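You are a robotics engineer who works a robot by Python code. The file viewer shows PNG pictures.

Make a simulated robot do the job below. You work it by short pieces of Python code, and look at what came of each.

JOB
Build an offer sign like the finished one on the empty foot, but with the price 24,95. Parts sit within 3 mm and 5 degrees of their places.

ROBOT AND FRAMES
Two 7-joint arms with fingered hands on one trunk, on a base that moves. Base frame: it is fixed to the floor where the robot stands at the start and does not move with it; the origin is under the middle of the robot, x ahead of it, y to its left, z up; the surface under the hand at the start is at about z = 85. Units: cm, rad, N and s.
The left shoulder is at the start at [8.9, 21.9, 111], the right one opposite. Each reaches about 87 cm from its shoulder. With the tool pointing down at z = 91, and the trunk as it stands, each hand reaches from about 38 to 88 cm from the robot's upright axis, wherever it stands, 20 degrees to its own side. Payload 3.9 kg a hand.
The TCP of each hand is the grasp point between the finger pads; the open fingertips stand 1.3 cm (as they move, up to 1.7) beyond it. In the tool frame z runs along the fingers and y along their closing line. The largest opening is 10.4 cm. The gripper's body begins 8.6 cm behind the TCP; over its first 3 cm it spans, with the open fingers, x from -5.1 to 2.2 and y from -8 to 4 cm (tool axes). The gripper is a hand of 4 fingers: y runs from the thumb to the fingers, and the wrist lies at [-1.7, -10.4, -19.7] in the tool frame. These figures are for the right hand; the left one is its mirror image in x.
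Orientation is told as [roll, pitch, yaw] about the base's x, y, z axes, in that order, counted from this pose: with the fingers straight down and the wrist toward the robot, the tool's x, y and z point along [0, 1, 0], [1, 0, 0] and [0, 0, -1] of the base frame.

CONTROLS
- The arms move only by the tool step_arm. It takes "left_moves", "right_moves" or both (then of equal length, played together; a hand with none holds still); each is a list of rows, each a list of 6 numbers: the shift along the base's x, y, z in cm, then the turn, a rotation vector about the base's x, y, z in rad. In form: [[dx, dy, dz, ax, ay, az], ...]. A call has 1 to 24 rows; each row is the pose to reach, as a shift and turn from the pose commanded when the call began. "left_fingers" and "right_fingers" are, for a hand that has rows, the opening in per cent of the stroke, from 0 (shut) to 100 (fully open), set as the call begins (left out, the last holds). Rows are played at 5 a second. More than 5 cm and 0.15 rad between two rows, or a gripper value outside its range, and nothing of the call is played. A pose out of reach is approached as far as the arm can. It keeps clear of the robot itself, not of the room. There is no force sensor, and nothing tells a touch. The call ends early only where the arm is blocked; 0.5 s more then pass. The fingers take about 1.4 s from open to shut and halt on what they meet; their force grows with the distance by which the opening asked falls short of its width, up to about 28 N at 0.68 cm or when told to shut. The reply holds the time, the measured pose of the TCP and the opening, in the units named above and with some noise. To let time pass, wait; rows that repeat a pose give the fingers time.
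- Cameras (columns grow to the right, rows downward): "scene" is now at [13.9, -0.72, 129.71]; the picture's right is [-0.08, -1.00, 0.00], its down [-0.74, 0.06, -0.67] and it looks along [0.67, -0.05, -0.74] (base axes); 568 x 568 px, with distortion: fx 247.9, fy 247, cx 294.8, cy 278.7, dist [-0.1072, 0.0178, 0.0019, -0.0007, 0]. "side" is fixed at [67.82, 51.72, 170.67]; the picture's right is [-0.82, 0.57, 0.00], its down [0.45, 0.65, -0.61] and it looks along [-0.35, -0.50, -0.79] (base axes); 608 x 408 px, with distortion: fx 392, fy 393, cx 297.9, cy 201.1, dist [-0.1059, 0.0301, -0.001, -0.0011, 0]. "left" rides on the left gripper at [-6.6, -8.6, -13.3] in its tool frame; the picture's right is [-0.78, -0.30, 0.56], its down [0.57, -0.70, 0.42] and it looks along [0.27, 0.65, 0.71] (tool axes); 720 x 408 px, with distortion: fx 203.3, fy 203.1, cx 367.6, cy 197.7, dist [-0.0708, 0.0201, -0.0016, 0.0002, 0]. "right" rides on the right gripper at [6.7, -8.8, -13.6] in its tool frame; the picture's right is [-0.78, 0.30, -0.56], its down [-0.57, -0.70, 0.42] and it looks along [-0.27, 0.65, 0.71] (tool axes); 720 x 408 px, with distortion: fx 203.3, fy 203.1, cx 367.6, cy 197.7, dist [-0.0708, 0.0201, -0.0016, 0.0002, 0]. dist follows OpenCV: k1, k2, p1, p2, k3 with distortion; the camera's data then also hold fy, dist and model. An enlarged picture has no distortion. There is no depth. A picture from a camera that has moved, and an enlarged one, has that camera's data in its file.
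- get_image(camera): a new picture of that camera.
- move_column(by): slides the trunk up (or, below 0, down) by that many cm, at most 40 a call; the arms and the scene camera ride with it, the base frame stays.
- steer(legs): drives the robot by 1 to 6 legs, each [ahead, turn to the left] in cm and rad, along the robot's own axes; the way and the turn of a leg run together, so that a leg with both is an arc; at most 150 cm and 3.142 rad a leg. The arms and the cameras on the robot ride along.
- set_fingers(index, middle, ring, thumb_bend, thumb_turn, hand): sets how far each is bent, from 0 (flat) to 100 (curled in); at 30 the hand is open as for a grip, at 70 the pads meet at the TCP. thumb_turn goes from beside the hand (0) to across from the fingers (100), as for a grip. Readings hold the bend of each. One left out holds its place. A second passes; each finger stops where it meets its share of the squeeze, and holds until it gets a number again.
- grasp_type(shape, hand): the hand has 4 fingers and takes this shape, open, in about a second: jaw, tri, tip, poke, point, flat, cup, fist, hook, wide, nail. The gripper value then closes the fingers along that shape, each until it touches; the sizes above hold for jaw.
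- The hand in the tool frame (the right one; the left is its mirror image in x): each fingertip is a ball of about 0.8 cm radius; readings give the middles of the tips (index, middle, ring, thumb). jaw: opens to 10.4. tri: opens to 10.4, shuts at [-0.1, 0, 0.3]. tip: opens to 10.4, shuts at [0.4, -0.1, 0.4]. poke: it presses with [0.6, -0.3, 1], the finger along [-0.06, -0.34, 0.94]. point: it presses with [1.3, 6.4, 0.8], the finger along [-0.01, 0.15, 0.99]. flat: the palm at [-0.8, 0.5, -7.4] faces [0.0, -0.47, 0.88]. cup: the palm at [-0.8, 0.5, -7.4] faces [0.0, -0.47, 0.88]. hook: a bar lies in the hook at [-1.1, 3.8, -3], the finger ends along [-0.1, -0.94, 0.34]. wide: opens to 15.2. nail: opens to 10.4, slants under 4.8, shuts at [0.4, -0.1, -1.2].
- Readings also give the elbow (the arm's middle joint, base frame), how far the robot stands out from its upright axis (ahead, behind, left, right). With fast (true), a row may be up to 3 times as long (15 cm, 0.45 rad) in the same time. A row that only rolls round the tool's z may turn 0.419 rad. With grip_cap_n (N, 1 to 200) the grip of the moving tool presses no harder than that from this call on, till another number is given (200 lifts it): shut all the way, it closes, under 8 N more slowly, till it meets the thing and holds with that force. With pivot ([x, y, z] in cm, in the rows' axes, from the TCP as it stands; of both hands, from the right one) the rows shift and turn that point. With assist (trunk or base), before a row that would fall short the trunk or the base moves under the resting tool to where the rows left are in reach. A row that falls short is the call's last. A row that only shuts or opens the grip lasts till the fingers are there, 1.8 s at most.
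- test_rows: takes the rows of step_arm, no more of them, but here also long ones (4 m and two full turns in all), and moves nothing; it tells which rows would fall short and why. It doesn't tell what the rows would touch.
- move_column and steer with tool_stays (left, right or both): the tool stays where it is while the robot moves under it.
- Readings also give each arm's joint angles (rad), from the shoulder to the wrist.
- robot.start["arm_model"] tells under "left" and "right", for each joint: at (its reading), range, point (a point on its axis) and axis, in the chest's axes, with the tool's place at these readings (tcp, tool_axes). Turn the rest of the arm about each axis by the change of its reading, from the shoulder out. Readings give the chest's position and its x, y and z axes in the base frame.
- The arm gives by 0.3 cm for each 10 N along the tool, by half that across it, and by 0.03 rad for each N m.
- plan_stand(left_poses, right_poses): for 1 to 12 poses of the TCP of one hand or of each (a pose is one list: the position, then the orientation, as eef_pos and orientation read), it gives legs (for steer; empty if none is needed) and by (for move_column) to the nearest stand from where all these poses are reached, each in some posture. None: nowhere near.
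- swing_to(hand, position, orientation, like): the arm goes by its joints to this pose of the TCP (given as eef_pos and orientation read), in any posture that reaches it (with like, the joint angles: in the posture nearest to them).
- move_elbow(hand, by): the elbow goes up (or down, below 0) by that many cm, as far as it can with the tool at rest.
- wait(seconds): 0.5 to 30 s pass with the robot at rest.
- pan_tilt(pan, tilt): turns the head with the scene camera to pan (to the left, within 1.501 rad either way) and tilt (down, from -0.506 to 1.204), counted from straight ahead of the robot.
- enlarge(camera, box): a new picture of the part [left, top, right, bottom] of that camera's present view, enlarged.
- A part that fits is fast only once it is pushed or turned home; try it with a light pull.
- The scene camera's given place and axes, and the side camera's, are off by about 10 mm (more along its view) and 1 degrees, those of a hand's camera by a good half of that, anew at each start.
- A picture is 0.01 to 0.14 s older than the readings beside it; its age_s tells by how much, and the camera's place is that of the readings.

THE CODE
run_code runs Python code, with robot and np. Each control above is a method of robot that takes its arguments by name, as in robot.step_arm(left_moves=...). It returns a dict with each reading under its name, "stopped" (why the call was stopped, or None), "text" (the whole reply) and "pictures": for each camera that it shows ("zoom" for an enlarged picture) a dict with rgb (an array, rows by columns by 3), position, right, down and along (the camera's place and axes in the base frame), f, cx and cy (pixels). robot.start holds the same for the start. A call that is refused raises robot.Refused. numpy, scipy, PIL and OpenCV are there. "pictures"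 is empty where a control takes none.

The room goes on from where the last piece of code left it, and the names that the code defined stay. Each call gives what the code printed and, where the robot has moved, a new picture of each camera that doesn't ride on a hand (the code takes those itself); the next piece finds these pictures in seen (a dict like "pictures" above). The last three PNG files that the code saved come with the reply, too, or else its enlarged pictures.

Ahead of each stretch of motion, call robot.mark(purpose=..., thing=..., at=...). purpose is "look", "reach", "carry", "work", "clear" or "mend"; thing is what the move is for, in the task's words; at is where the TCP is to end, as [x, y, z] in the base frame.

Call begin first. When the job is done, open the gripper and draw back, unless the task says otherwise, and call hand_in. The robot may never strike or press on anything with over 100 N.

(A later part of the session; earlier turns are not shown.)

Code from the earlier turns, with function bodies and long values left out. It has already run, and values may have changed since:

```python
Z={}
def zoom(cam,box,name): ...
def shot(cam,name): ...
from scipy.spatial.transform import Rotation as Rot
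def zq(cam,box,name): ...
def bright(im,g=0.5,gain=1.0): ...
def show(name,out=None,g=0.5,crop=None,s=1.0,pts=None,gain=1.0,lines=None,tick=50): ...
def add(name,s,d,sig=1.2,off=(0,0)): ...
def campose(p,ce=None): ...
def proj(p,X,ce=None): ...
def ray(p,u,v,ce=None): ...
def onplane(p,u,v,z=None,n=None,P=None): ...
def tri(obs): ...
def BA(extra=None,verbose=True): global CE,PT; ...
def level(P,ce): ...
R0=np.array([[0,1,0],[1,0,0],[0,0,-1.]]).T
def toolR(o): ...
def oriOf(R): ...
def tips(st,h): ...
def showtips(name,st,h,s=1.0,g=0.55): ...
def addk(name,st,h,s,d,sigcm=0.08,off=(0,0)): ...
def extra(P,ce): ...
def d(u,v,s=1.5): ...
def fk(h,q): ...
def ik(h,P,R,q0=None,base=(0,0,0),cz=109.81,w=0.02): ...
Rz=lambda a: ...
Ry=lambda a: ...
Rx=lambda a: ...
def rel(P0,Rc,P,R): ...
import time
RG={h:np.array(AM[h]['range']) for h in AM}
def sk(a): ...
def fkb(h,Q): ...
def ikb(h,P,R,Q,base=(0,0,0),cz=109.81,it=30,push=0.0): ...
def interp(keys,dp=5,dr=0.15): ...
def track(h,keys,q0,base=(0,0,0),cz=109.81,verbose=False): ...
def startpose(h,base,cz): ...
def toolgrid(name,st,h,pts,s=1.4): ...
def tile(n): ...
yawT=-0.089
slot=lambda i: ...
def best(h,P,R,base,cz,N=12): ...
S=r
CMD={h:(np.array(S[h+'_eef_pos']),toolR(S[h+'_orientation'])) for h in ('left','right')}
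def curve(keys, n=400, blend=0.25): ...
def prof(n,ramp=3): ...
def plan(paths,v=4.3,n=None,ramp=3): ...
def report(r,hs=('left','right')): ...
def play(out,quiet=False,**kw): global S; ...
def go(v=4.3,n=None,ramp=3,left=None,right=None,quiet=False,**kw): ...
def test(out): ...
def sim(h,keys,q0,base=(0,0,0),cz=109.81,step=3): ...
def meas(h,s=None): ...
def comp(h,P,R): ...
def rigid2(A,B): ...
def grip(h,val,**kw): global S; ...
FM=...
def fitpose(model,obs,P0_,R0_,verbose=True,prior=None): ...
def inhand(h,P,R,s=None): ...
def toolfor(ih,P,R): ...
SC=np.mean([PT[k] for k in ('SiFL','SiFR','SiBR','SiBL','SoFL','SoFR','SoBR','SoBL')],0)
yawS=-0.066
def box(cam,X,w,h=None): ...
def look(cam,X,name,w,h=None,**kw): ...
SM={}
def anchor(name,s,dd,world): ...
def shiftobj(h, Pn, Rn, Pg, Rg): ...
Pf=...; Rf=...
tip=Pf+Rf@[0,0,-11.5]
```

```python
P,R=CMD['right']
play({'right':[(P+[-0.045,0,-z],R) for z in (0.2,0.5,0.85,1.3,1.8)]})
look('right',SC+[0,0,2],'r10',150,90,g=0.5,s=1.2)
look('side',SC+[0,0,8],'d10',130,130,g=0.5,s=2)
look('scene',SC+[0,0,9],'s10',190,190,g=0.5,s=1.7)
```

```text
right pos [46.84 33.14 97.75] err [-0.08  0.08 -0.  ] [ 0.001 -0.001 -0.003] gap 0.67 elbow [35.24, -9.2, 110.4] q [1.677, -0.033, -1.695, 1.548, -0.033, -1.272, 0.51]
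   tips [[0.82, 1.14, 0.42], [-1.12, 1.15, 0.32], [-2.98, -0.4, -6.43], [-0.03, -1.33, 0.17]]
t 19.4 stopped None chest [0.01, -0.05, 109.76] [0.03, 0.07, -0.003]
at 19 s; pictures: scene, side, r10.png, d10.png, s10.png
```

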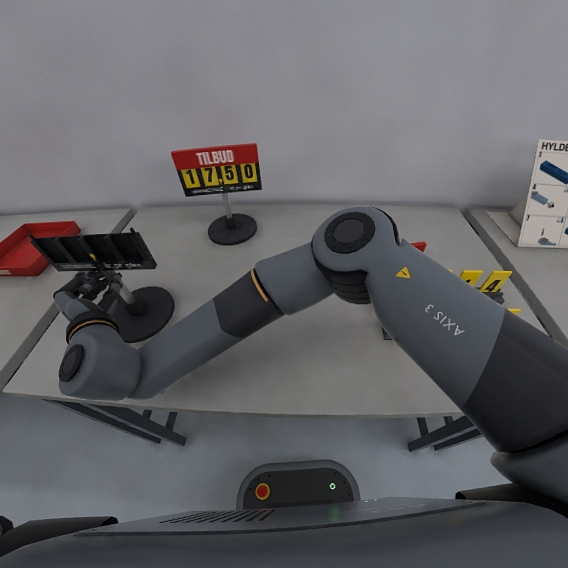

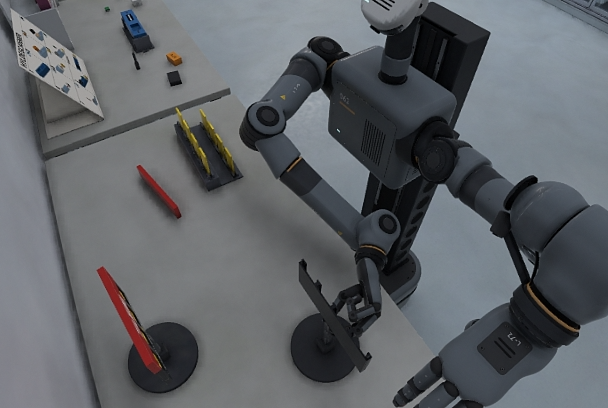

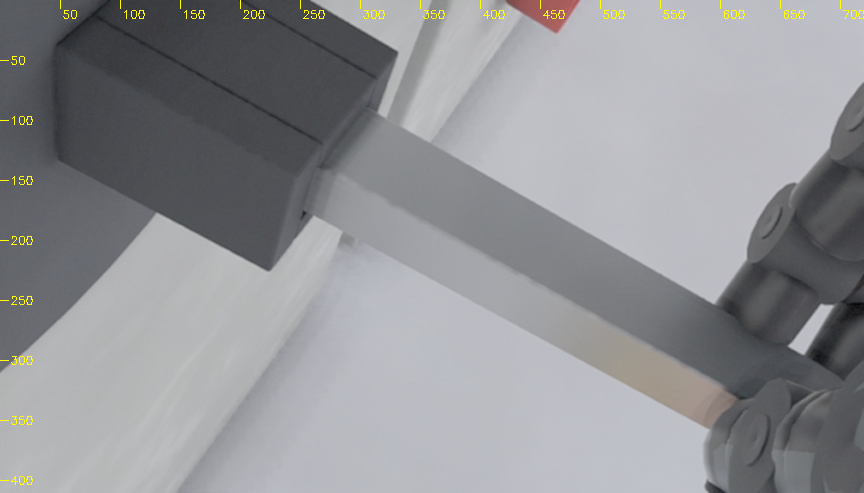

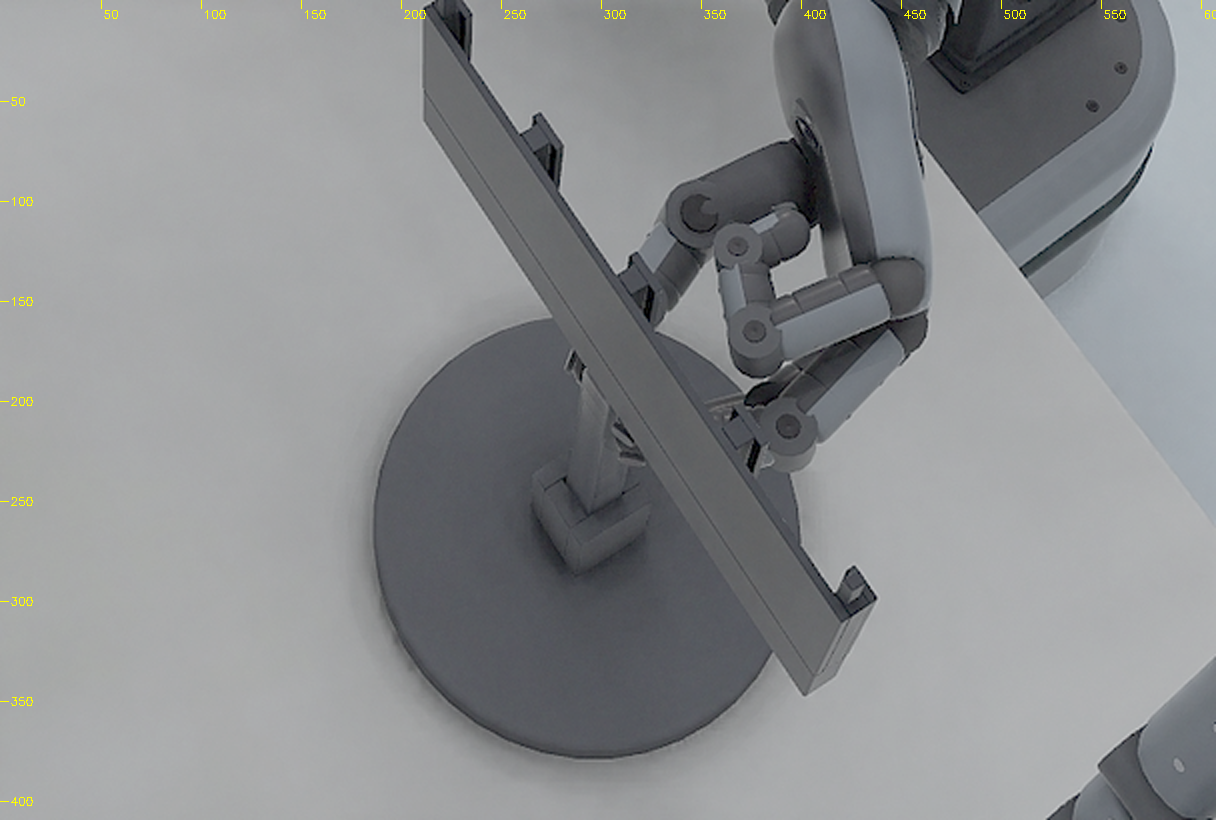

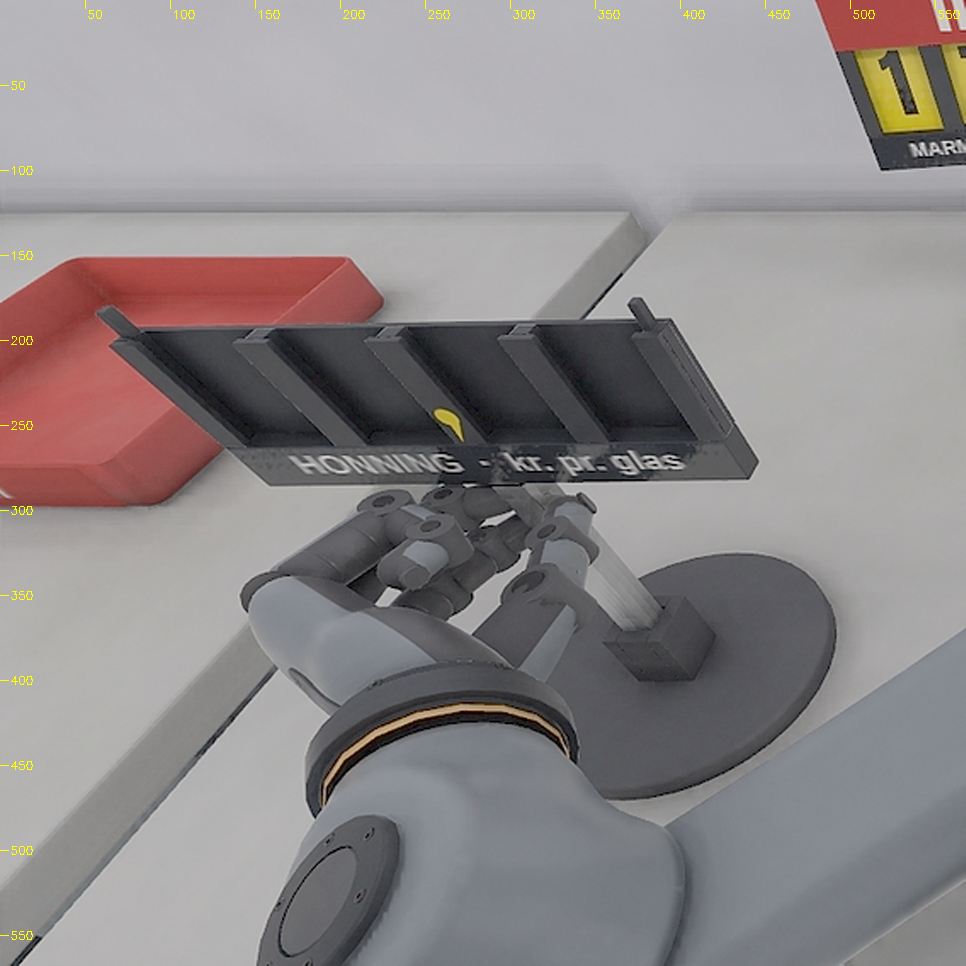

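```python
P,R=CMD['right']
play({'right':[(P+[0,0,-z],R) for z in (0.4,0.95,1.5,1.9,2.2,2.4)]})
look('right',SC+[0,0,2],'r11',150,90,g=0.5,s=1.2)
look('side',SC+[0,0,12],'d11',130,130,g=0.5,s=2.4)
look('scene',SC+[0,0,9],'s11',160,160,g=0.5,s=1.9)
```

```text
right pos [47.03 33.02 95.58] err [ 0.11 -0.04  0.23] [ 0.004 -0.003 -0.   ] gap 0.68 elbow [35.13, -8.91, 109.42] q [1.642, -0.058, -1.733, 1.51, -0.072, -1.267, 0.541]
   tips [[0.82, 1.14, 0.42], [-1.12, 1.15, 0.32], [-2.98, -0.4, -6.43], [-0.09, -1.36, 0.25]]
t 20.9 stopped None chest [-0.04, -0.07, 109.78] [0.03, 0.07, -0.003]
at 21 s; pictures: scene, side, r11.png, d11.png, s11.png
```

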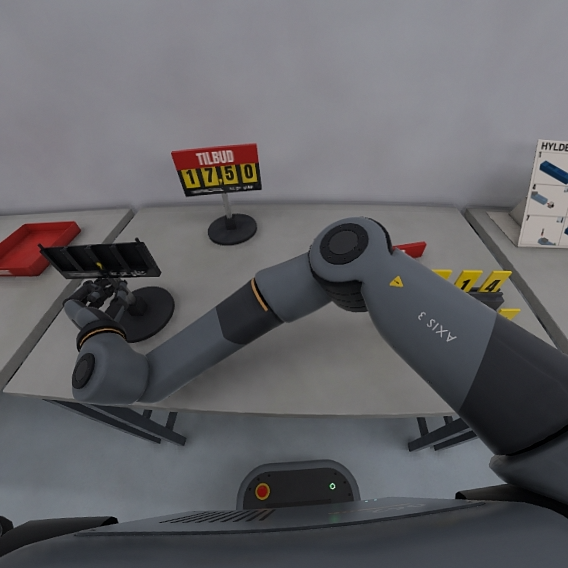

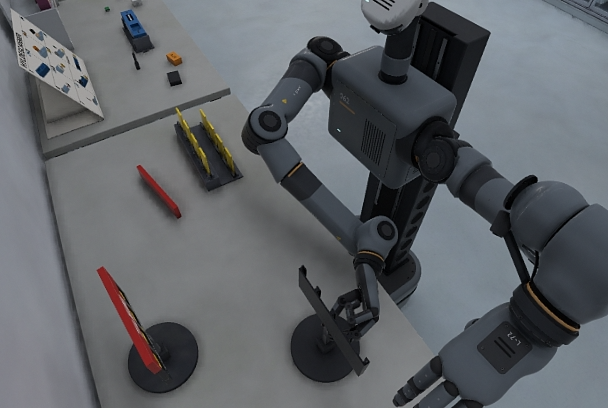

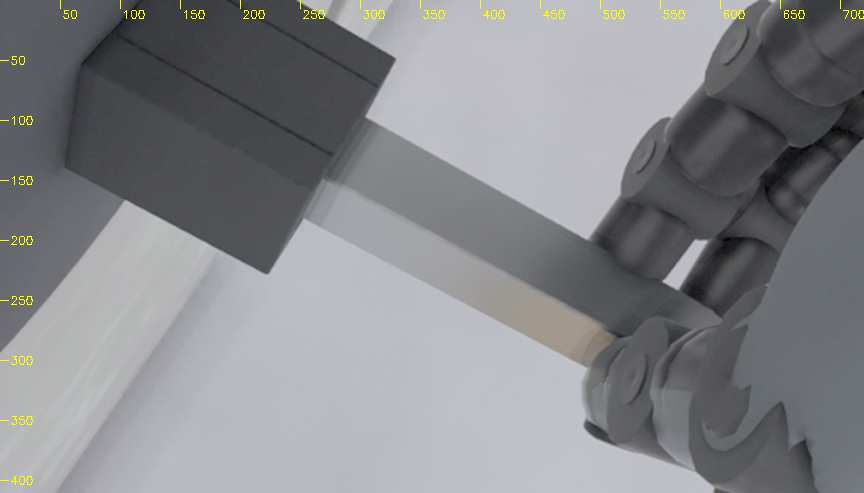

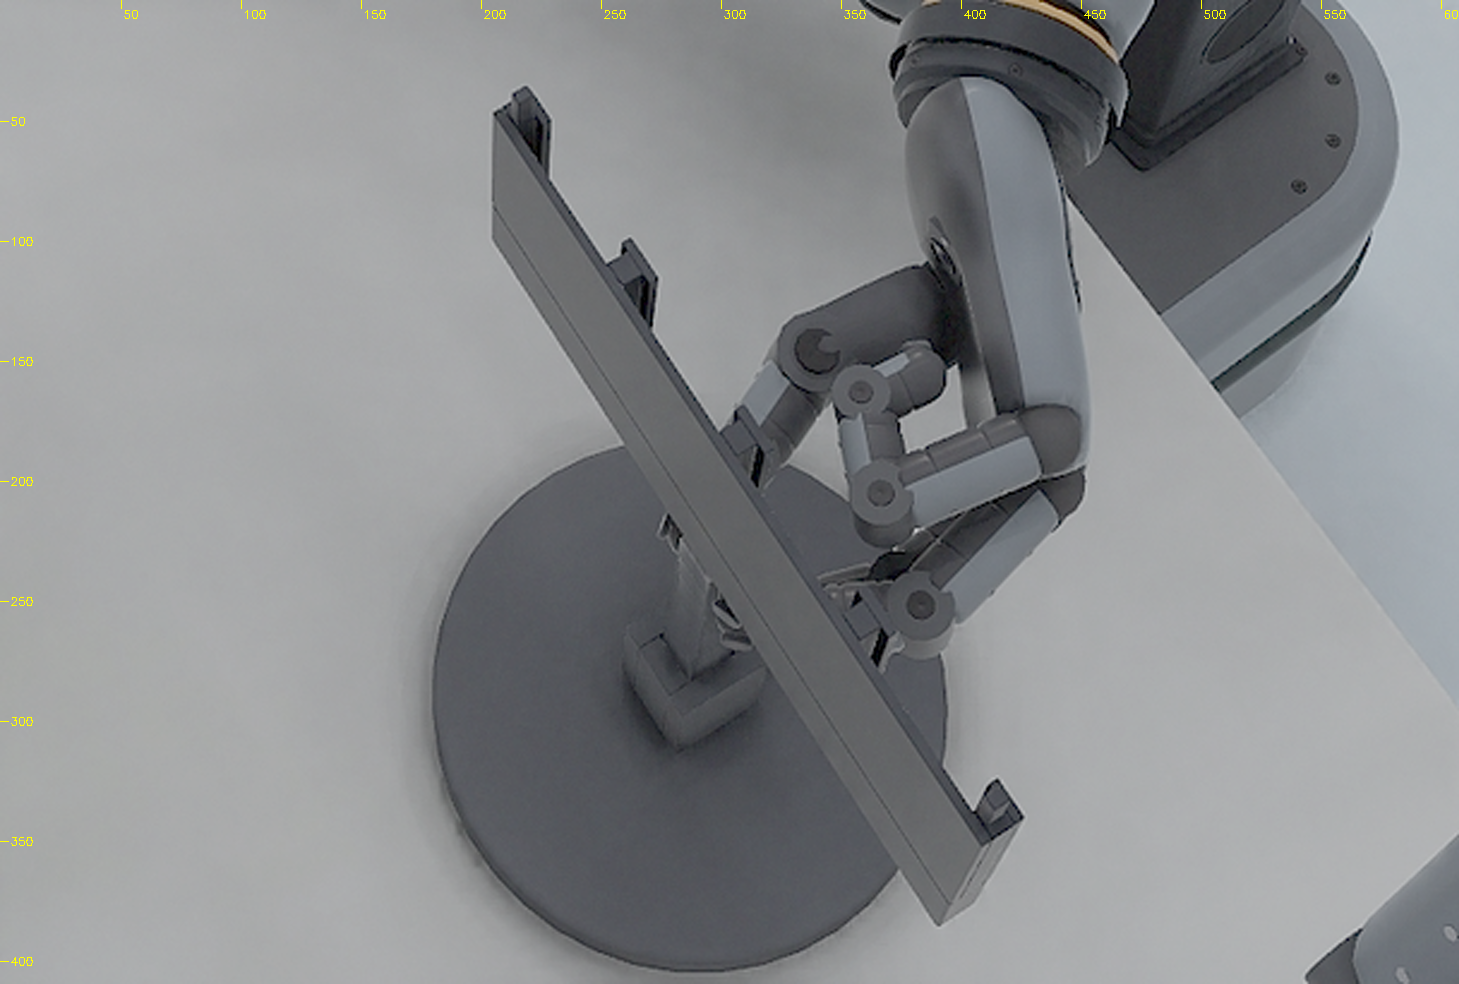

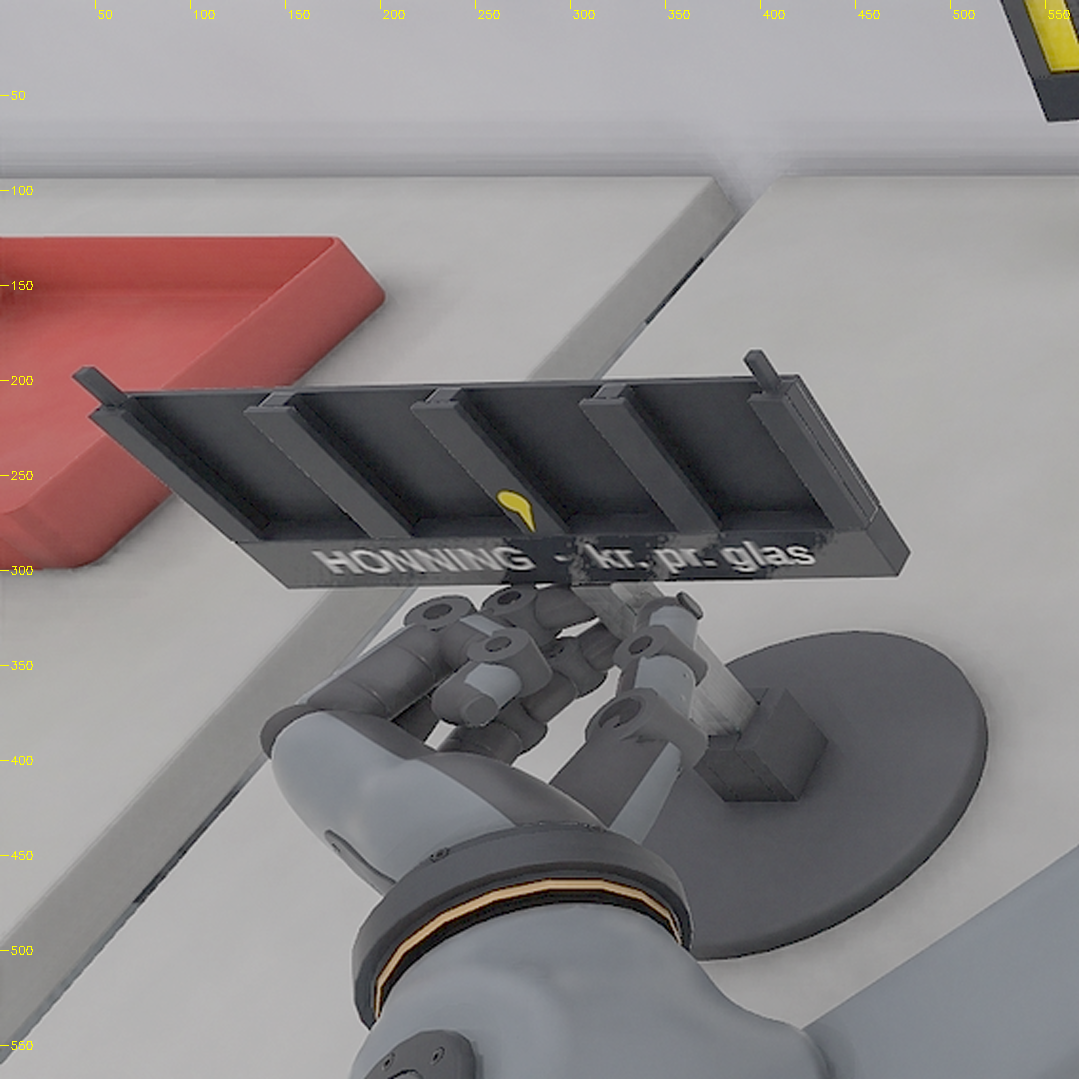

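```python
anchor('s11',1.9,dict(SoFR=(757,752),SoBR=(786,693)),SM)
Pf,Rf=fitpose(FM,[('s11',1.9,dict(FfTL=(89,416),FfBL=(288,588),FfBR=(898,575),FbBR=(911,552),FfTR=(781,396),FbTR=(800,376),D1L=(245,409),D2L=(410,404),D3L=(579,401))),
 ('d11',2.4,dict(FbTR=(494,113),FbBR=(493,238),FbBL=(938,926),FbTL=(987,844),FfTL=(1024,818)))],np.array([*SC[:2],98.]),Rz(yawS))
print(Pf,'rot',Rot.from_matrix(Rz(-yawS)@Rf).as_rotvec())
for k in PT:
    if k[0]=='G': print(k,PT[k])
look('scene',[78,15,97],'s_sign2',130,130,g=0.55,s=1.9); look('side',[78,15,97],'d_sign2',150,150,g=0.5,s=2.4)
```

```text
s11 shift cm [0.04 0.15] res [[0.1, -0.04], [-0.1, 0.04]]
s11 {'FfTL': [-0.01, -0.05], 'FfBL': [-0.05, 0.03], 'FfBR': [-0.01, 0.06], 'FbBR': [0.03, -0.04], 'FfTR': [0.01, 0.05], 'FbTR': [-0.0, -0.13], 'D1L': [-0.06, 0.05], 'D2L': [-0.0, 0.07], 'D3L': [-0.01, 0.04]}
d11 {'FbTR': [-0.04, -0.01], 'FbBR': [-0.04, -0.04], 'FbBL': [-0.03, 0.01], 'FbTL': [-0.15, 0.07], 'FfTL': [0.01, -0.02]}
[47.824 32.956 98.018] rot [-0.018  0.007 -0.005]
GtFL [ 76.035  25.162 109.967]
GtBL [ 77.624  25.344 109.95 ]
GtBR [ 78.656   4.746 109.949]
GtFR [ 77.486   4.674 109.941]
GbL [76.457 25.154 98.189]
GbR [77.67   4.589 97.997]
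GmR [ 77.438   4.643 105.486]
at 21 s; pictures: s_sign2.png, d_sign2.png
```

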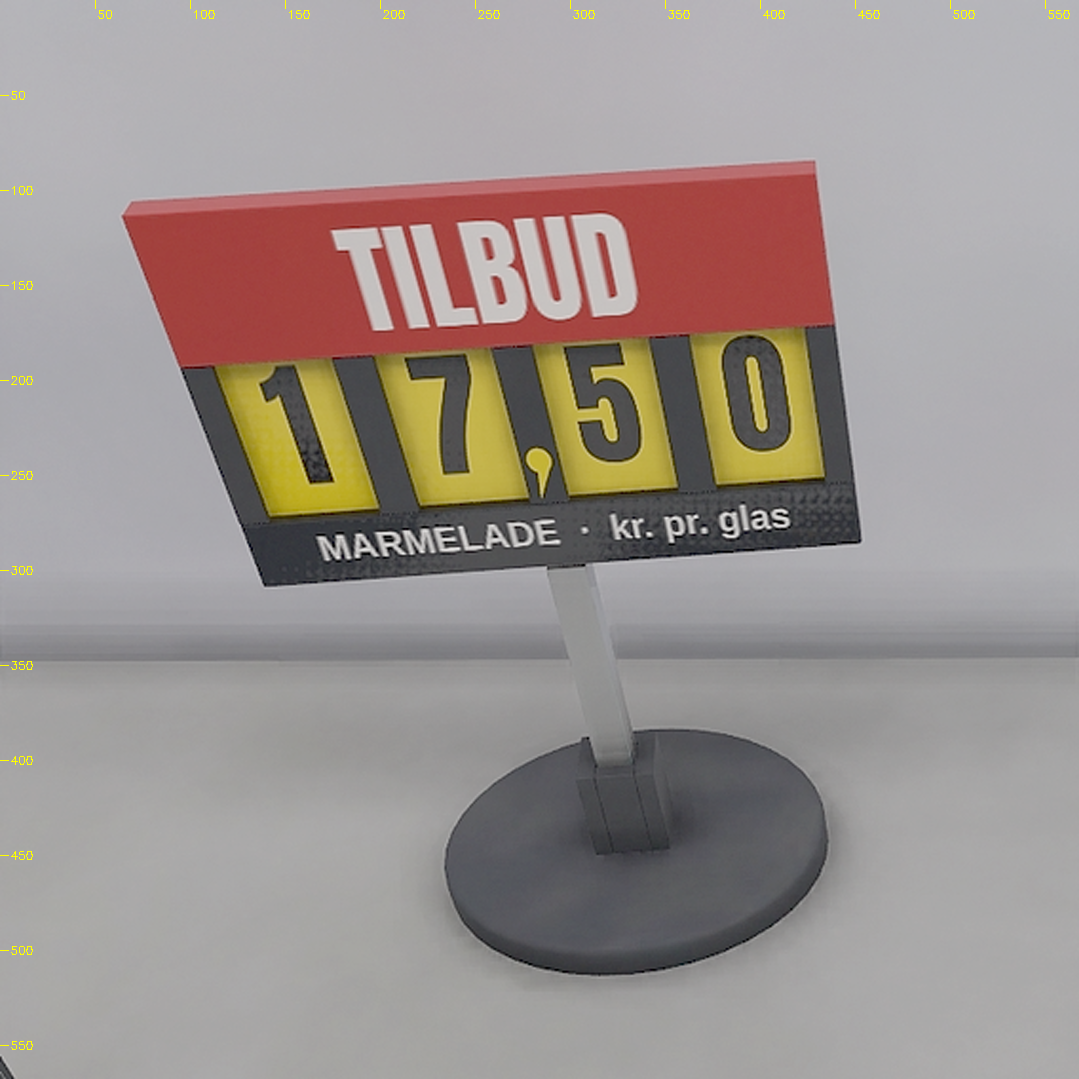

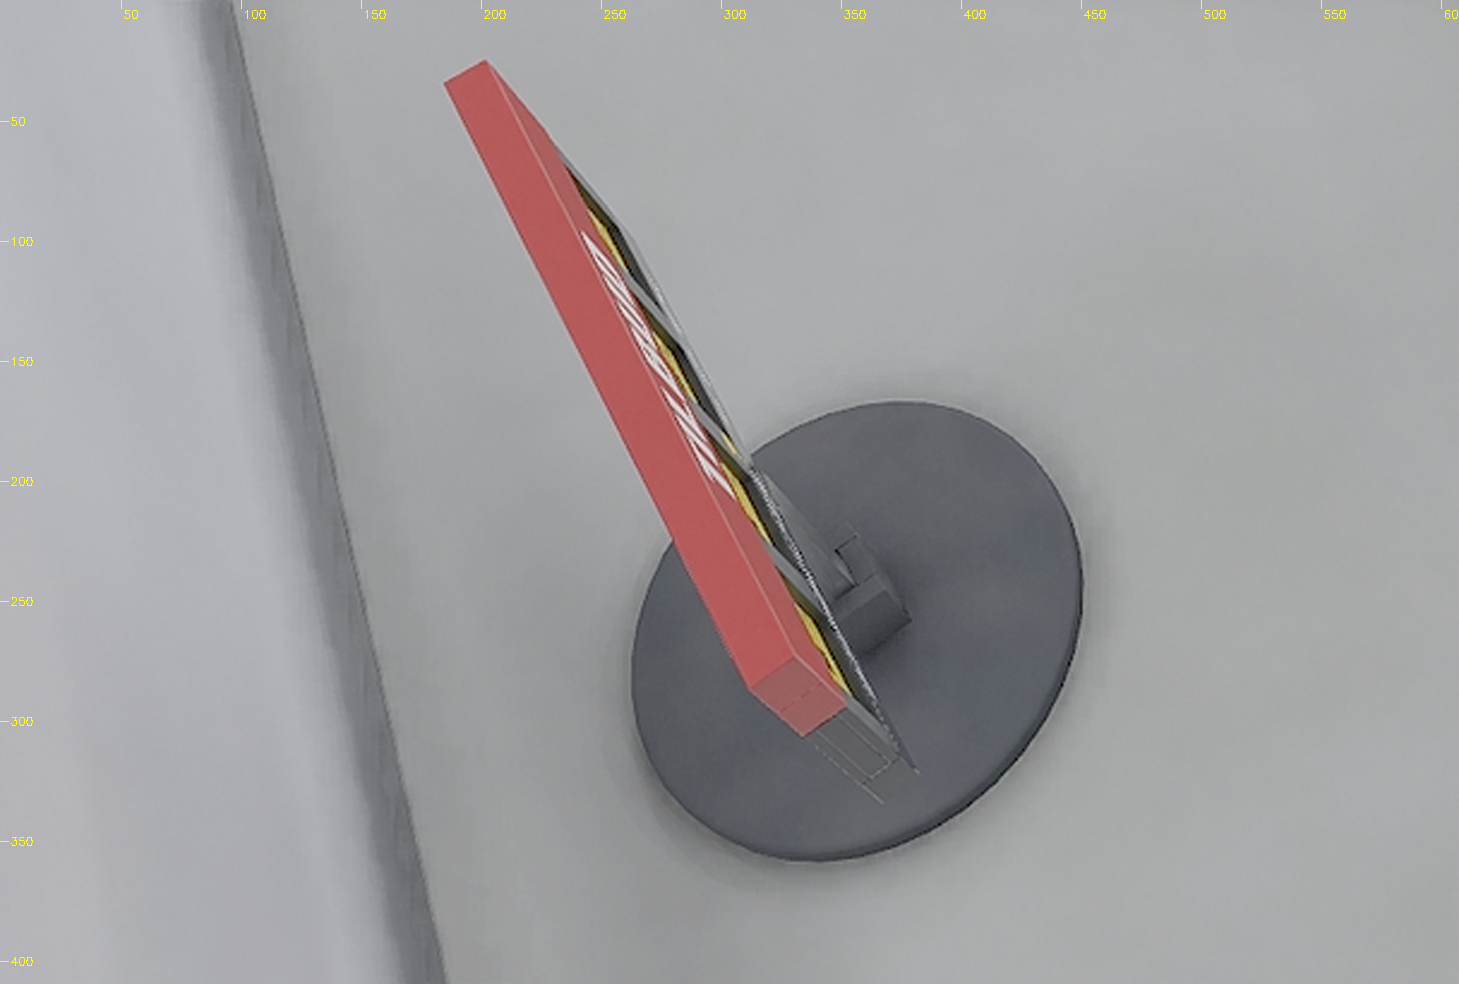

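```python
def seq(roll,base,cz,zc=115.5):
    Ra=Rz(yawT)@Rx(-roll)@R0; Rb=Rz(yawS)@Rx(-roll)@R0
    q=np.array(S['left_joint angles']); p,r,_,_=fkb('left',q[None]); keys=[(Rz(base[2])@p[0]+[base[0],base[1],cz],Rz(base[2])@r[0])]
    for i,n in enumerate((2,4,9,5)):
        T=tile(n); sl=slot(i)
        keys+=[([46,12,zc-1],Ra),(T+[0,3,7],Ra),(T-[0,0,.6],Ra),(T+[0,0,3],Ra),([T[0]+1,T[1]+5,105],Ra),([46,12,zc],Rb),([*sl[:2],zc-1.5],Rb),([*sl[:2],106.8],Rb),([*sl[:2],112],Rb)]
    Hc=np.mean([PT[k] for k in ('HtBL','HtFL','HtBR','HtFR')],0); Rh=Rz(0.138)@Rx(-roll)@R0
    keys+=[([50,10,112],Rb),(Hc+[0,0,6],Rh),(Hc-[0,0,1],Rh),(Hc+[0,0,8],Rh),([50,8,114],Rb),([*SC[:2],113],Rb),([*SC[:2],109],Rb)]
    o=sim('left',keys,q,base,cz,step=7)
    e=np.array([x[2] for x in o]); m=np.array([x[3] for x in o]); Q=np.array([x[1] for x in o]); el=np.array([x[4] for x in o])
    j=np.minimum(Q-RG['left'][:,0],RG['left'][:,1]-Q).min(0)
    return e.max(),m.min(),j,el[:,2].min(),o
t0=time.time()
for roll in (0,0.2,0.35):
    for base in ((0,0,-0.2),(0,0,-0.35),(-5,0,-0.25),(-5,0,-0.4)):
        for cz in (96,103,110):
            e,m,j,ez,_=seq(roll,base,cz); print(roll,base,cz,'err %.1f m %.2f'%(e,m),np.round(j,2),'elbow z %.0f'%ez)
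print(time.time()-t0)
```

```text
0 (0, 0, -0.2) 96 err 54.2 m 0.00 [0.05 0.   0.83 0.38 0.53 0.19 0.9 ] elbow z 102
0 (0, 0, -0.2) 103 err 55.5 m 0.00 [0.   0.   0.84 0.19 0.6  0.22 0.74] elbow z 106
0 (0, 0, -0.2) 110 err 57.9 m 0.00 [0.   0.   0.88 0.04 0.79 0.22 0.57] elbow z 112
0 (0, 0, -0.35) 96 err 49.0 m 0.00 [0.   0.   0.77 0.32 0.56 0.01 0.9 ] elbow z 98
0 (0, 0, -0.35) 103 err 49.9 m 0.00 [0.   0.   0.8  0.12 0.65 0.15 0.75] elbow z 102
0 (0, 0, -0.35) 110 err 52.1 m 0.00 [0.   0.   0.83 0.   0.79 0.14 0.6 ] elbow z 108
0 (-5, 0, -0.25) 96 err 117.4 m 0.00 [0.   0.   0.45 0.   0.84 0.   0.  ] elbow z 75
0 (-5, 0, -0.25) 103 err 55.0 m 0.00 [0.   0.   0.87 0.31 0.67 0.25 0.82] elbow z 109
0 (-5, 0, -0.25) 110 err 148.2 m 0.00 [0.  0.  0.3 0.  0.  0.  0. ] elbow z 84
0 (-5, 0, -0.4) 96 err 48.2 m 0.00 [0.   0.   0.8  0.43 0.64 0.08 0.98] elbow z 100
0 (-5, 0, -0.4) 103 err 48.8 m 0.00 [0.   0.   0.85 0.24 0.73 0.18 0.85] elbow z 104
0 (-5, 0, -0.4) 110 err 50.4 m 0.00 [0.   0.   0.88 0.1  0.92 0.17 0.72] elbow z 110
0.2 (0, 0, -0.2) 96 err 50.8 m 0.00 [0.03 0.   0.79 0.37 0.46 0.22 0.77] elbow z 102
0.2 (0, 0, -0.2) 103 err 52.3 m 0.00 [0.   0.   0.81 0.22 0.59 0.21 0.59] elbow z 106
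0.2 (0, 0, -0.2) 110 err 42.1 m 0.00 [0.   0.   0.89 0.   0.56 0.05 0.57] elbow z 97
0.2 (0, 0, -0.35) 96 err 45.2 m 0.00 [0.   0.   0.74 0.32 0.54 0.05 0.77] elbow z 97
0.2 (0, 0, -0.35) 103 err 46.4 m 0.00 [0.   0.   0.79 0.12 0.65 0.14 0.61] elbow z 102
0.2 (0, 0, -0.35) 110 err 48.7 m 0.00 [0.   0.   0.81 0.   0.9  0.14 0.46] elbow z 108
0.2 (-5, 0, -0.25) 96 err 50.5 m 0.00 [0.   0.   0.82 0.42 0.52 0.06 0.94] elbow z 103
0.2 (-5, 0, -0.25) 103 err 51.5 m 0.00 [0.   0.   0.85 0.23 0.54 0.18 0.8 ] elbow z 108
0.2 (-5, 0, -0.25) 110 err 53.8 m 0.00 [0.   0.   0.9  0.09 0.56 0.22 0.67] elbow z 111
0.2 (-5, 0, -0.4) 96 err 44.4 m 0.00 [0.   0.   0.77 0.39 0.61 0.11 0.86] elbow z 99
0.2 (-5, 0, -0.4) 103 err 44.9 m 0.00 [0.   0.   0.81 0.21 0.68 0.17 0.72] elbow z 104
0.2 (-5, 0, -0.4) 110 err 46.6 m 0.00 [0.   0.   0.87 0.05 0.99 0.17 0.59] elbow z 109
0.35 (0, 0, -0.2) 96 err 48.5 m 0.00 [0.01 0.   0.77 0.31 0.4  0.22 0.63] elbow z 101
0.35 (0, 0, -0.2) 103 err 50.0 m 0.00 [0.   0.   0.8  0.09 0.38 0.21 0.58] elbow z 107
0.35 (0, 0, -0.2) 110 err 39.5 m 0.00 [0.   0.   0.89 0.   0.46 0.03 0.44] elbow z 96
0.35 (0, 0, -0.35) 96 err 42.6 m 0.00 [0.   0.   0.73 0.25 0.51 0.09 0.64] elbow z 97
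0.35 (0, 0, -0.35) 103 err 43.9 m 0.00 [0.   0.   0.77 0.06 0.68 0.13 0.47] elbow z 101
0.35 (0, 0, -0.35) 110 err 46.3 m 0.00 [0.   0.   0.83 0.   0.93 0.   0.47] elbow z 96
0.35 (-5, 0, -0.25) 96 err 47.9 m 0.00 [0.   0.   0.79 0.36 0.45 0.21 0.83] elbow z 102
0.35 (-5, 0, -0.25) 103 err 49.1 m 0.00 [0.   0.   0.84 0.18 0.42 0.24 0.69] elbow z 108
0.35 (-5, 0, -0.25) 110 err 51.6 m 0.00 [0.   0.   0.9  0.04 0.43 0.23 0.56] elbow z 110
0.35 (-5, 0, -0.4) 96 err 41.6 m 0.00 [0.   0.   0.77 0.32 0.58 0.14 0.74] elbow z 99
0.35 (-5, 0, -0.4) 103 err 42.2 m 0.00 [0.   0.   0.79 0.14 0.7  0.16 0.59] elbow z 104
0.35 (-5, 0, -0.4) 110 err 6.0 m 0.00 [1.32 0.   1.15 0.   0.53 0.17 0.83] elbow z 105
26.914278745651245
at 21 s; pictures: none, as the robot has not moved
```

```python
e,m,j,ez,o=seq(0.2,(-5,0,-0.25),103)
for x in o[:62:2]: print(np.round(x[0]),np.round(x[1],2),round(x[2],1),np.round(x[4]))
def test_virtual(keys,base,cz,h='left'):
    Rb=Rz(base[2]); rows=[]
    for P,R in keys:
        Pv=Rb.T@(np.array(P,float)-[base[0],base[1],cz])+[0,0,109.8]; rows.append(rel(*CMD[h],Pv,Rb.T@R))
    r=robot.test_rows(**{h+'_moves':rows}); return r['text'].split('\n')[0]
def keys_digit(n,i,roll,zc=115.5):
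    Ra=Rz(yawT)@Rx(-roll)@R0; Rb=Rz(yawS)@Rx(-roll)@R0; T=tile(n); sl=slot(i)
    return [([46,12,zc-1],Ra),(T+[0,3,7],Ra),(T-[0,0,.6],Ra),(T+[0,0,3],Ra),([T[0]+1,T[1]+5,105],Ra),([46,12,zc],Rb),([*sl[:2],zc-1.5],Rb),([*sl[:2],106.8],Rb),([*sl[:2],112],Rb)]
for roll,base,cz in ((0.2,(-5,0,-0.25),103),(0.3,(0,0,-0.2),100),(0.5,(0,0,0),100)):
    print(roll,base,cz,test_virtual(keys_digit(2,0,roll)+keys_digit(4,1,roll)[:4],base,cz))
```

```text
[ 51.  32. 115.] [ 0.48  1.64  0.4   1.78  1.64 -1.77  0.42] 0.0 [ 20.  46. 108.]
[ 48.  19. 115.] [ 0.71  1.82  0.11  2.06  1.83 -1.57  0.88] 0.0 [ 18.  45. 113.]
[ 45.   5. 112.] [ 1.33  1.49 -0.45  2.26  1.65 -1.7   1.35] 0.0 [ 27.  40. 112.]
[ 43.  -8. 108.] [ 1.53  1.08 -0.76  2.25  1.41 -1.78  1.67] 0.0 [ 35.  30. 112.]
[ 40. -21. 104.] [ 1.68  0.69 -1.02  2.04  1.22 -1.76  1.85] 0.0 [ 37.  19. 112.]
[ 38. -34. 100.] [ 1.81  0.28 -1.18  1.63  1.13 -1.66  1.91] 0.0 [ 35.   7. 112.]
[ 38. -37.  92.] [ 1.75  0.17 -1.31  1.55  1.03 -1.56  1.97] 0.0 [ 34.   4. 109.]
[ 38. -34. 100.] [ 1.82  0.27 -1.17  1.59  1.13 -1.66  1.89] 0.0 [ 34.   6. 112.]
[ 40. -26. 106.] [ 1.79  0.54 -1.03  1.83  1.23 -1.77  1.83] 0.0 [ 36.  14. 114.]
[ 42. -13. 110.] [ 1.65  0.9  -0.84  2.11  1.36 -1.83  1.73] 0.0 [ 36.  25. 113.]
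[ 44.  -1. 112.] [ 1.48  1.26 -0.58  2.23  1.54 -1.8   1.51] 0.0 [ 32.  35. 112.]
[ 46.  12. 116.] [ 1.22  1.65 -0.3   2.16  1.75 -1.69  1.18] 0.0 [ 23.  43. 113.]
[ 47.  23. 115.] [ 0.9   2.33 -0.32  2.04  2.22 -1.22  0.67] 0.0 [  7.  43. 121.]
[ 48.  35. 114.] [ 1.02  2.38 -0.61  1.86  2.29 -1.24  0.33] 0.0 [  5.  43. 120.]
[ 48.  40. 110.] [ 1.04  2.41 -0.81  1.81  2.32 -1.17  0.15] 0.0 [  5.  43. 120.]
[ 48.  40. 112.] [ 1.04  2.39 -0.76  1.77  2.31 -1.22  0.17] 0.0 [  5.  43. 119.]
[ 47.  29. 113.] [ 1.    2.39 -0.55  2.01  2.27 -1.17  0.48] 0.0 [  5.  43. 120.]
[ 46.  18. 114.] [ 0.79  2.22 -0.12  2.12  2.13 -1.24  0.86] 0.0 [ 10.  43. 120.]
[ 46.   5. 113.] [ 0.17  2.45  0.5   2.09  2.21 -1.06  1.09] 0.0 [ 12.  37. 126.]
[ 45.  -8. 110.] [-0.23  2.57  0.91  1.98  2.12 -0.97  1.38] 5.7 [ 17.  32. 128.]
[ 45. -21. 107.] [-0.62  2.57  1.28  1.83  1.84 -1.07  1.67] 19.5 [ 22.  31. 125.]
[ 45. -34. 105.] [-0.83  2.57  1.47  1.74  1.62 -1.17  1.91] 37.5 [ 25.  31. 123.]
[ 44. -43.  99.] [-0.94  2.57  1.49  1.76  1.46 -1.2   2.11] 48.7 [ 26.  31. 121.]
[ 44. -44.  99.] [-0.97  2.57  1.53  1.76  1.42 -1.25  2.13] 51.1 [ 26.  31. 121.]
[ 45. -39. 105.] [-0.93  2.57  1.58  1.69  1.53 -1.28  1.95] 44.5 [ 26.  31. 122.]
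[ 46. -26. 108.] [-0.91  2.57  1.59  1.76  1.61 -1.3   1.76] 27.0 [ 25.  31. 122.]
[ 46. -14. 110.] [-0.89  2.57  1.61  1.86  1.68 -1.34  1.58] 9.0 [ 25.  31. 122.]
[ 46.  -1. 113.] [-0.88  2.36  1.64  2.02  1.76 -1.4   1.38] 0.0 [ 23.  36. 121.]
[ 46.  12. 116.] [-0.87  2.05  1.67  2.04  1.84 -1.49  1.11] 0.0 [ 18.  43. 117.]
[ 47.  24. 115.] [-0.9   1.82  1.64  1.99  1.85 -1.51  0.82] 0.0 [ 13.  46. 113.]
[ 48.  35. 114.] [-0.92  1.69  1.61  1.8   1.86 -1.54  0.51] 0.0 [ 11.  48. 111.]
0.2 (-5, 0, -0.25) 103 left hand would fall short: row 3, 11, 12, 13 (row 3: the arm would meet the other arm; short by 5.9 cm and 0.0 rad; no clear posture reaches the last pose from here; it does with the base 10.0 cm ahead and 0.0 to the left; it does with the tool turned by [-0.157, -0.209, 0.035] rad about the base axes; with assist the robot looks for a place from which the rows are in reach)
0.3 (0, 0, -0.2) 100 left hand would fall short: row 2, 3, 4, 5, 6, 12, 13 (row 2: the arm would meet the other arm; short by 20.1 cm and 0.0 rad; no clear posture reaches the last pose from here; it does with the tool turned by [-0.157, -0.192, 0.052] rad about the base axes; with assist the robot looks for a place from which the rows are in reach)
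0.5 (0, 0, 0) 100 left hand would fall short: row 2, 3, 4, 5, 11, 12, 13 (row 2: the arm would meet the other arm; short by 24.0 cm and 0.0 rad; no clear posture reaches the last pose from here; it does with the tool turned by [-0.332, 0.349, -0.175] rad about the base axes; with assist the robot looks for a place from which the rows are in reach)
at 21 s; pictures: scene, side
```

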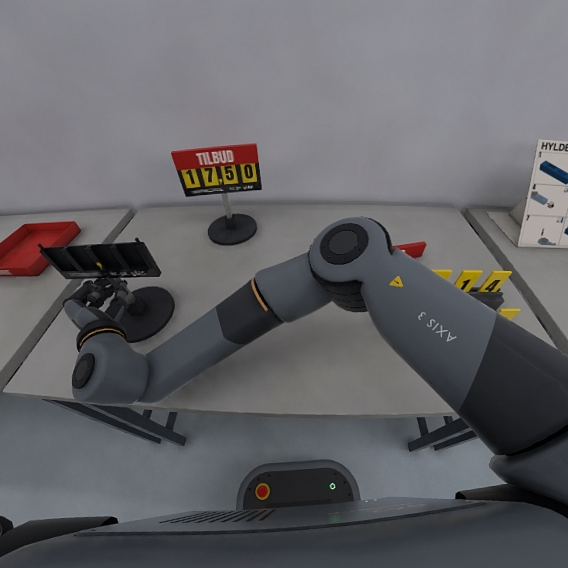

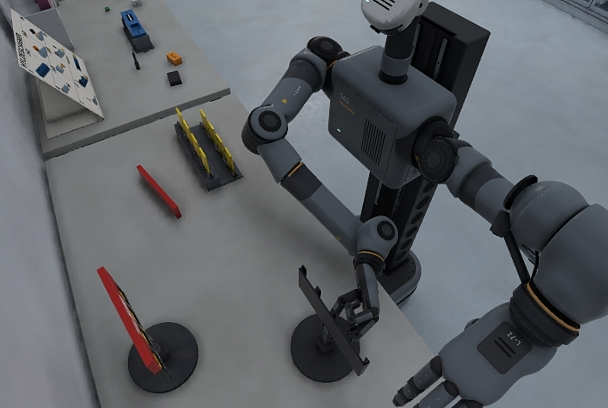

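```python
P,R=CMD['right']
Rpark=Rz(-0.25)@R0
def mix(Ra,Rb,t): return Rot.from_rotvec(t*Rot.from_matrix(Rb@Ra.T).as_rotvec()).as_matrix()@Ra
keysR=[(P+[-7,0,0.6],R),([42,10,108],mix(R,Rpark,0.35)),([47,-25,114],mix(R,Rpark,0.75)),([42,-56,114],Rpark)]
out=plan({'right':keysR},v=4.4)
for x in sim('right',[CMD['right']]+out['right'],S['right_joint angles'],step=9)[::3]: print(np.round(x[0]),np.round(x[1],2),round(x[2],1),np.round(x[4]),np.round(x[5]))
test(out)
```

```text
[46. 33. 95.] [ 1.64 -0.06 -1.73  1.53 -0.07 -1.29  0.54] 0.0 [ 35.  -9. 109.] [26. 23. 99.]
[40. 30. 98.] [ 1.62 -0.05 -1.67  1.75 -0.04 -1.54  0.53] 0.0 [ 35.  -9. 109.] [ 20.  21. 102.]
[ 41.  24. 101.] [ 1.56  0.07 -1.58  1.93 -0.03 -1.7   0.56] 0.0 [ 37. -13. 109.] [ 20.  18. 106.]
[ 41.  19. 103.] [ 1.5   0.19 -1.47  2.1   0.   -1.83  0.59] 0.0 [ 37. -16. 108.] [ 20.  14. 110.]
[ 42.  13. 106.] [ 1.42  0.29 -1.35  2.24  0.04 -1.96  0.61] 0.0 [ 38. -20. 107.] [ 21.  10. 114.]
[ 42.   7. 108.] [ 1.34  0.41 -1.21  2.37  0.1  -2.01  0.63] 1.5 [ 38. -24. 106.] [ 22.   5. 117.]
[ 43.   1. 110.] [ 1.3   0.58 -1.07  2.5   0.24 -2.01  0.71] 2.9 [ 37. -29. 107.] [ 23.   0. 120.]
[ 44.  -5. 111.] [ 1.21  0.79 -0.89  2.51  0.42 -2.01  0.78] 3.0 [ 35. -35. 107.] [ 28.  -4. 122.]
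[ 45. -12. 112.] [ 1.05  0.92 -0.61  2.51  0.58 -2.01  0.76] 4.9 [ 31. -40. 106.] [ 31. -11. 125.]
[ 46. -20. 113.] [ 0.84  1.01 -0.22  2.51  0.78 -2.01  0.7 ] 3.2 [ 27. -43. 104.] [ 32. -19. 128.]
[ 46. -33. 114.] [ 0.56  1.08  0.28  2.45  1.   -2.01  0.56] 0.4 [ 21. -47. 101.] [ 31. -30. 131.]
[ 44. -45. 114.] [ 0.36  1.13  0.61  2.2   1.11 -2.01  0.4 ] 0.4 [ 16. -49. 101.] [ 31. -43. 133.]
[ 42. -55. 114.] [ 0.29  1.22  0.73  1.89  1.14 -2.01  0.26] 0.1 [ 14. -50. 103.] [ 31. -54. 134.]
26 rows; right hand would fall short: row 12, 13, 14, 15, 16, 17, 18, 19, 20, 21, 22, 23, 24 (row 12: the arm would meet the robot's body; short by 2.6 cm and 0.052 rad; another posture of the arm reaches the last pose; with assist the robot looks for a place from which the rows are in reach)
right fingertips at the last pose, as now bent (base frame): [[43.3, -55.5, 113.6], [42.8, -57.4, 113.7], [40.9, -58.8, 120.4], [40.7, -55.8, 113.8]]
at 21 s; pictures: scene, side
```

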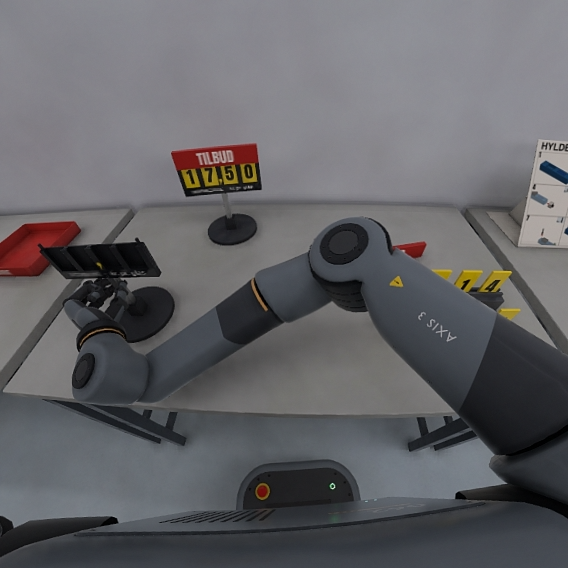

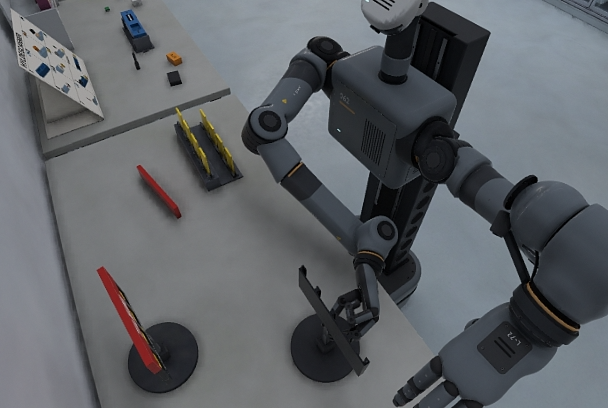

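```python
Rpark=Rz(0.1)@R0
Rdown=Rz(1.35)@R0
keysR=[(P+[-7,0,0.6],R),([43,9,102],mix(R,Rdown,0.6)),([51,-18,107],Rz(1.0)@R0),([42,-58,112],Rpark)]
out=plan({'right':keysR},v=4.7)
for x in sim('right',[CMD['right']]+out['right'],S['right_joint angles'],step=9)[::3]: print(np.round(x[0]),np.round(x[1],2),round(x[2],1),np.round(x[4]),np.round(x[5]))
test(out)
print([np.round(p,1).tolist() for p,_ in out['right'][:10]])
```

```text
[46. 33. 95.] [ 1.64 -0.06 -1.73  1.54 -0.07 -1.29  0.54] 0.0 [ 35.  -9. 109.] [26. 23. 99.]
[40. 29. 97.] [ 1.6   0.03 -1.64  1.83  0.02 -1.46  0.49] 0.0 [ 36. -11. 109.] [ 21.  20. 103.]
[41. 24. 98.] [ 1.52  0.25 -1.51  2.07  0.16 -1.44  0.46] 0.0 [ 38. -18. 109.] [ 24.  14. 108.]
[ 42.  18. 100.] [ 1.44  0.46 -1.36  2.26  0.37 -1.4   0.42] 0.0 [ 38. -24. 109.] [ 26.   8. 113.]
[ 43.  12. 101.] [ 1.34  0.68 -1.16  2.39  0.66 -1.35  0.36] 0.0 [ 36. -31. 109.] [ 30.   2. 117.]
[ 44.   5. 103.] [ 1.24  0.9  -0.93  2.46  0.97 -1.3   0.3 ] 0.0 [ 33. -37. 109.] [ 34.  -4. 120.]
[ 46.  -1. 104.] [ 1.13  1.09 -0.72  2.44  1.26 -1.26  0.22] 0.0 [ 29. -42. 110.] [ 37. -11. 122.]
[ 48.  -8. 105.] [ 1.03  1.26 -0.54  2.36  1.54 -1.25  0.12] 0.0 [ 25. -46. 111.] [ 41. -17. 124.]
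[ 49. -15. 106.] [ 0.93  1.39 -0.4   2.24  1.75 -1.27  0.03] 0.0 [ 22. -48. 112.] [ 44. -24. 126.]
[ 49. -28. 108.] [ 0.4   1.97  0.01  2.09  2.22 -1.07 -0.19] 0.0 [  9. -49. 122.] [ 42. -37. 128.]
[ 47. -35. 109.] [ 0.54  2.34 -0.32  2.04  2.57 -0.91 -0.43] 0.0 [  4. -44. 129.] [ 39. -42. 129.]
[ 46. -42. 110.] [ 0.62  2.44 -0.51  1.97  2.63 -0.93 -0.49] 0.0 [  2. -42. 130.] [ 37. -48. 130.]
[ 44. -49. 111.] [ 0.63  2.48 -0.62  1.86  2.65 -0.96 -0.51] 0.0 [  1. -42. 131.] [ 34. -53. 130.]
[ 42. -57. 112.] [ 0.6   2.46 -0.71  1.66  2.63 -1.01 -0.5 ] 0.0 [  2. -42. 130.] [ 32. -60. 132.]
25 rows; every row is in reach
right fingertips at the last pose, as now bent (base frame): [[43.0, -57.1, 111.6], [43.2, -59.0, 111.7], [41.9, -61.0, 118.4], [40.7, -58.3, 111.8]]
[[45.8, 33.1, 95.4], [43.2, 33.1, 95.7], [40.2, 31.2, 96.4], [40.7, 27.3, 97.4], [41.1, 23.5, 98.4], [41.6, 19.7, 99.3], [42.1, 15.9, 100.3], [42.7, 11.9, 101.2], [43.6, 7.5, 102.2], [44.8, 3.1, 103.1]]
at 21 s; pictures: scene, side
```

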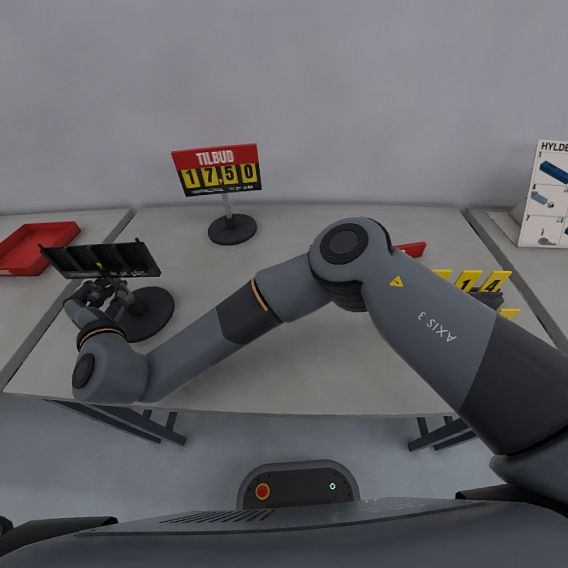

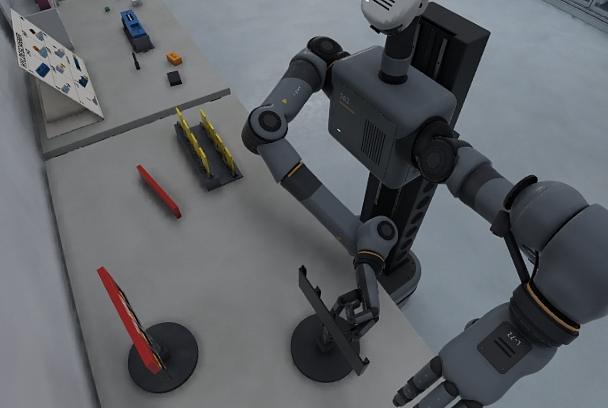

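```python
robot.mark(purpose='clear',thing='sign frame standing in the foot',at=[42.,-58.,112.])
grip('right',38)
out=plan({'right':keysR},n=24,ramp=2.6)
pr=[CMD['right']]+out['right']; print(max(np.linalg.norm(a[0]-b[0]) for a,b in zip(pr,pr[1:])),max(Rot.from_matrix(a[1]@b[1].T).magnitude() for a,b in zip(pr,pr[1:])))
play(out)
look('side',SC+[0,0,14],'d12',130,120,g=0.5,s=2.4)
look('scene',SC+[0,0,11],'s12',160,160,g=0.5,s=1.9)
```

```text
right pos [46.95 33.13 95.43] err [0.03 0.07 0.08] [ 0.002  0.    -0.002] gap 3.92 elbow [34.86, -9.23, 108.93] q [1.641, -0.056, -1.735, 1.513, -0.072, -1.267, 0.541]
   tips [[0.79, 2.86, 0.38], [-1.12, 2.72, 0.32], [-3.01, -0.7, -5.5], [0.04, -2.87, 0.24]]
t 22.4 stopped None chest [-0.02, -0.06, 109.77] [0.03, 0.07, -0.003]
4.758486716372952 0.14275460149118807
right pos [ 42.01 -57.97 112.06] err [0.01 0.03 0.06] [-0.001 -0.     0.002] gap 3.94 elbow [1.03, -45.48, 126.26] q [0.965, 2.34, -0.892, 1.691, 2.346, -1.115, -0.346]
   tips [[0.79, 2.86, 0.38], [-1.17, 2.79, 0.29], [-2.99, -0.7, -5.42], [0.04, -2.87, 0.24]]
t 28.0 stopped None chest [-0.08, -0.02, 109.8] [0.03, 0.07, -0.003]
at 28 s; pictures: scene, side, d12.png, s12.png
```

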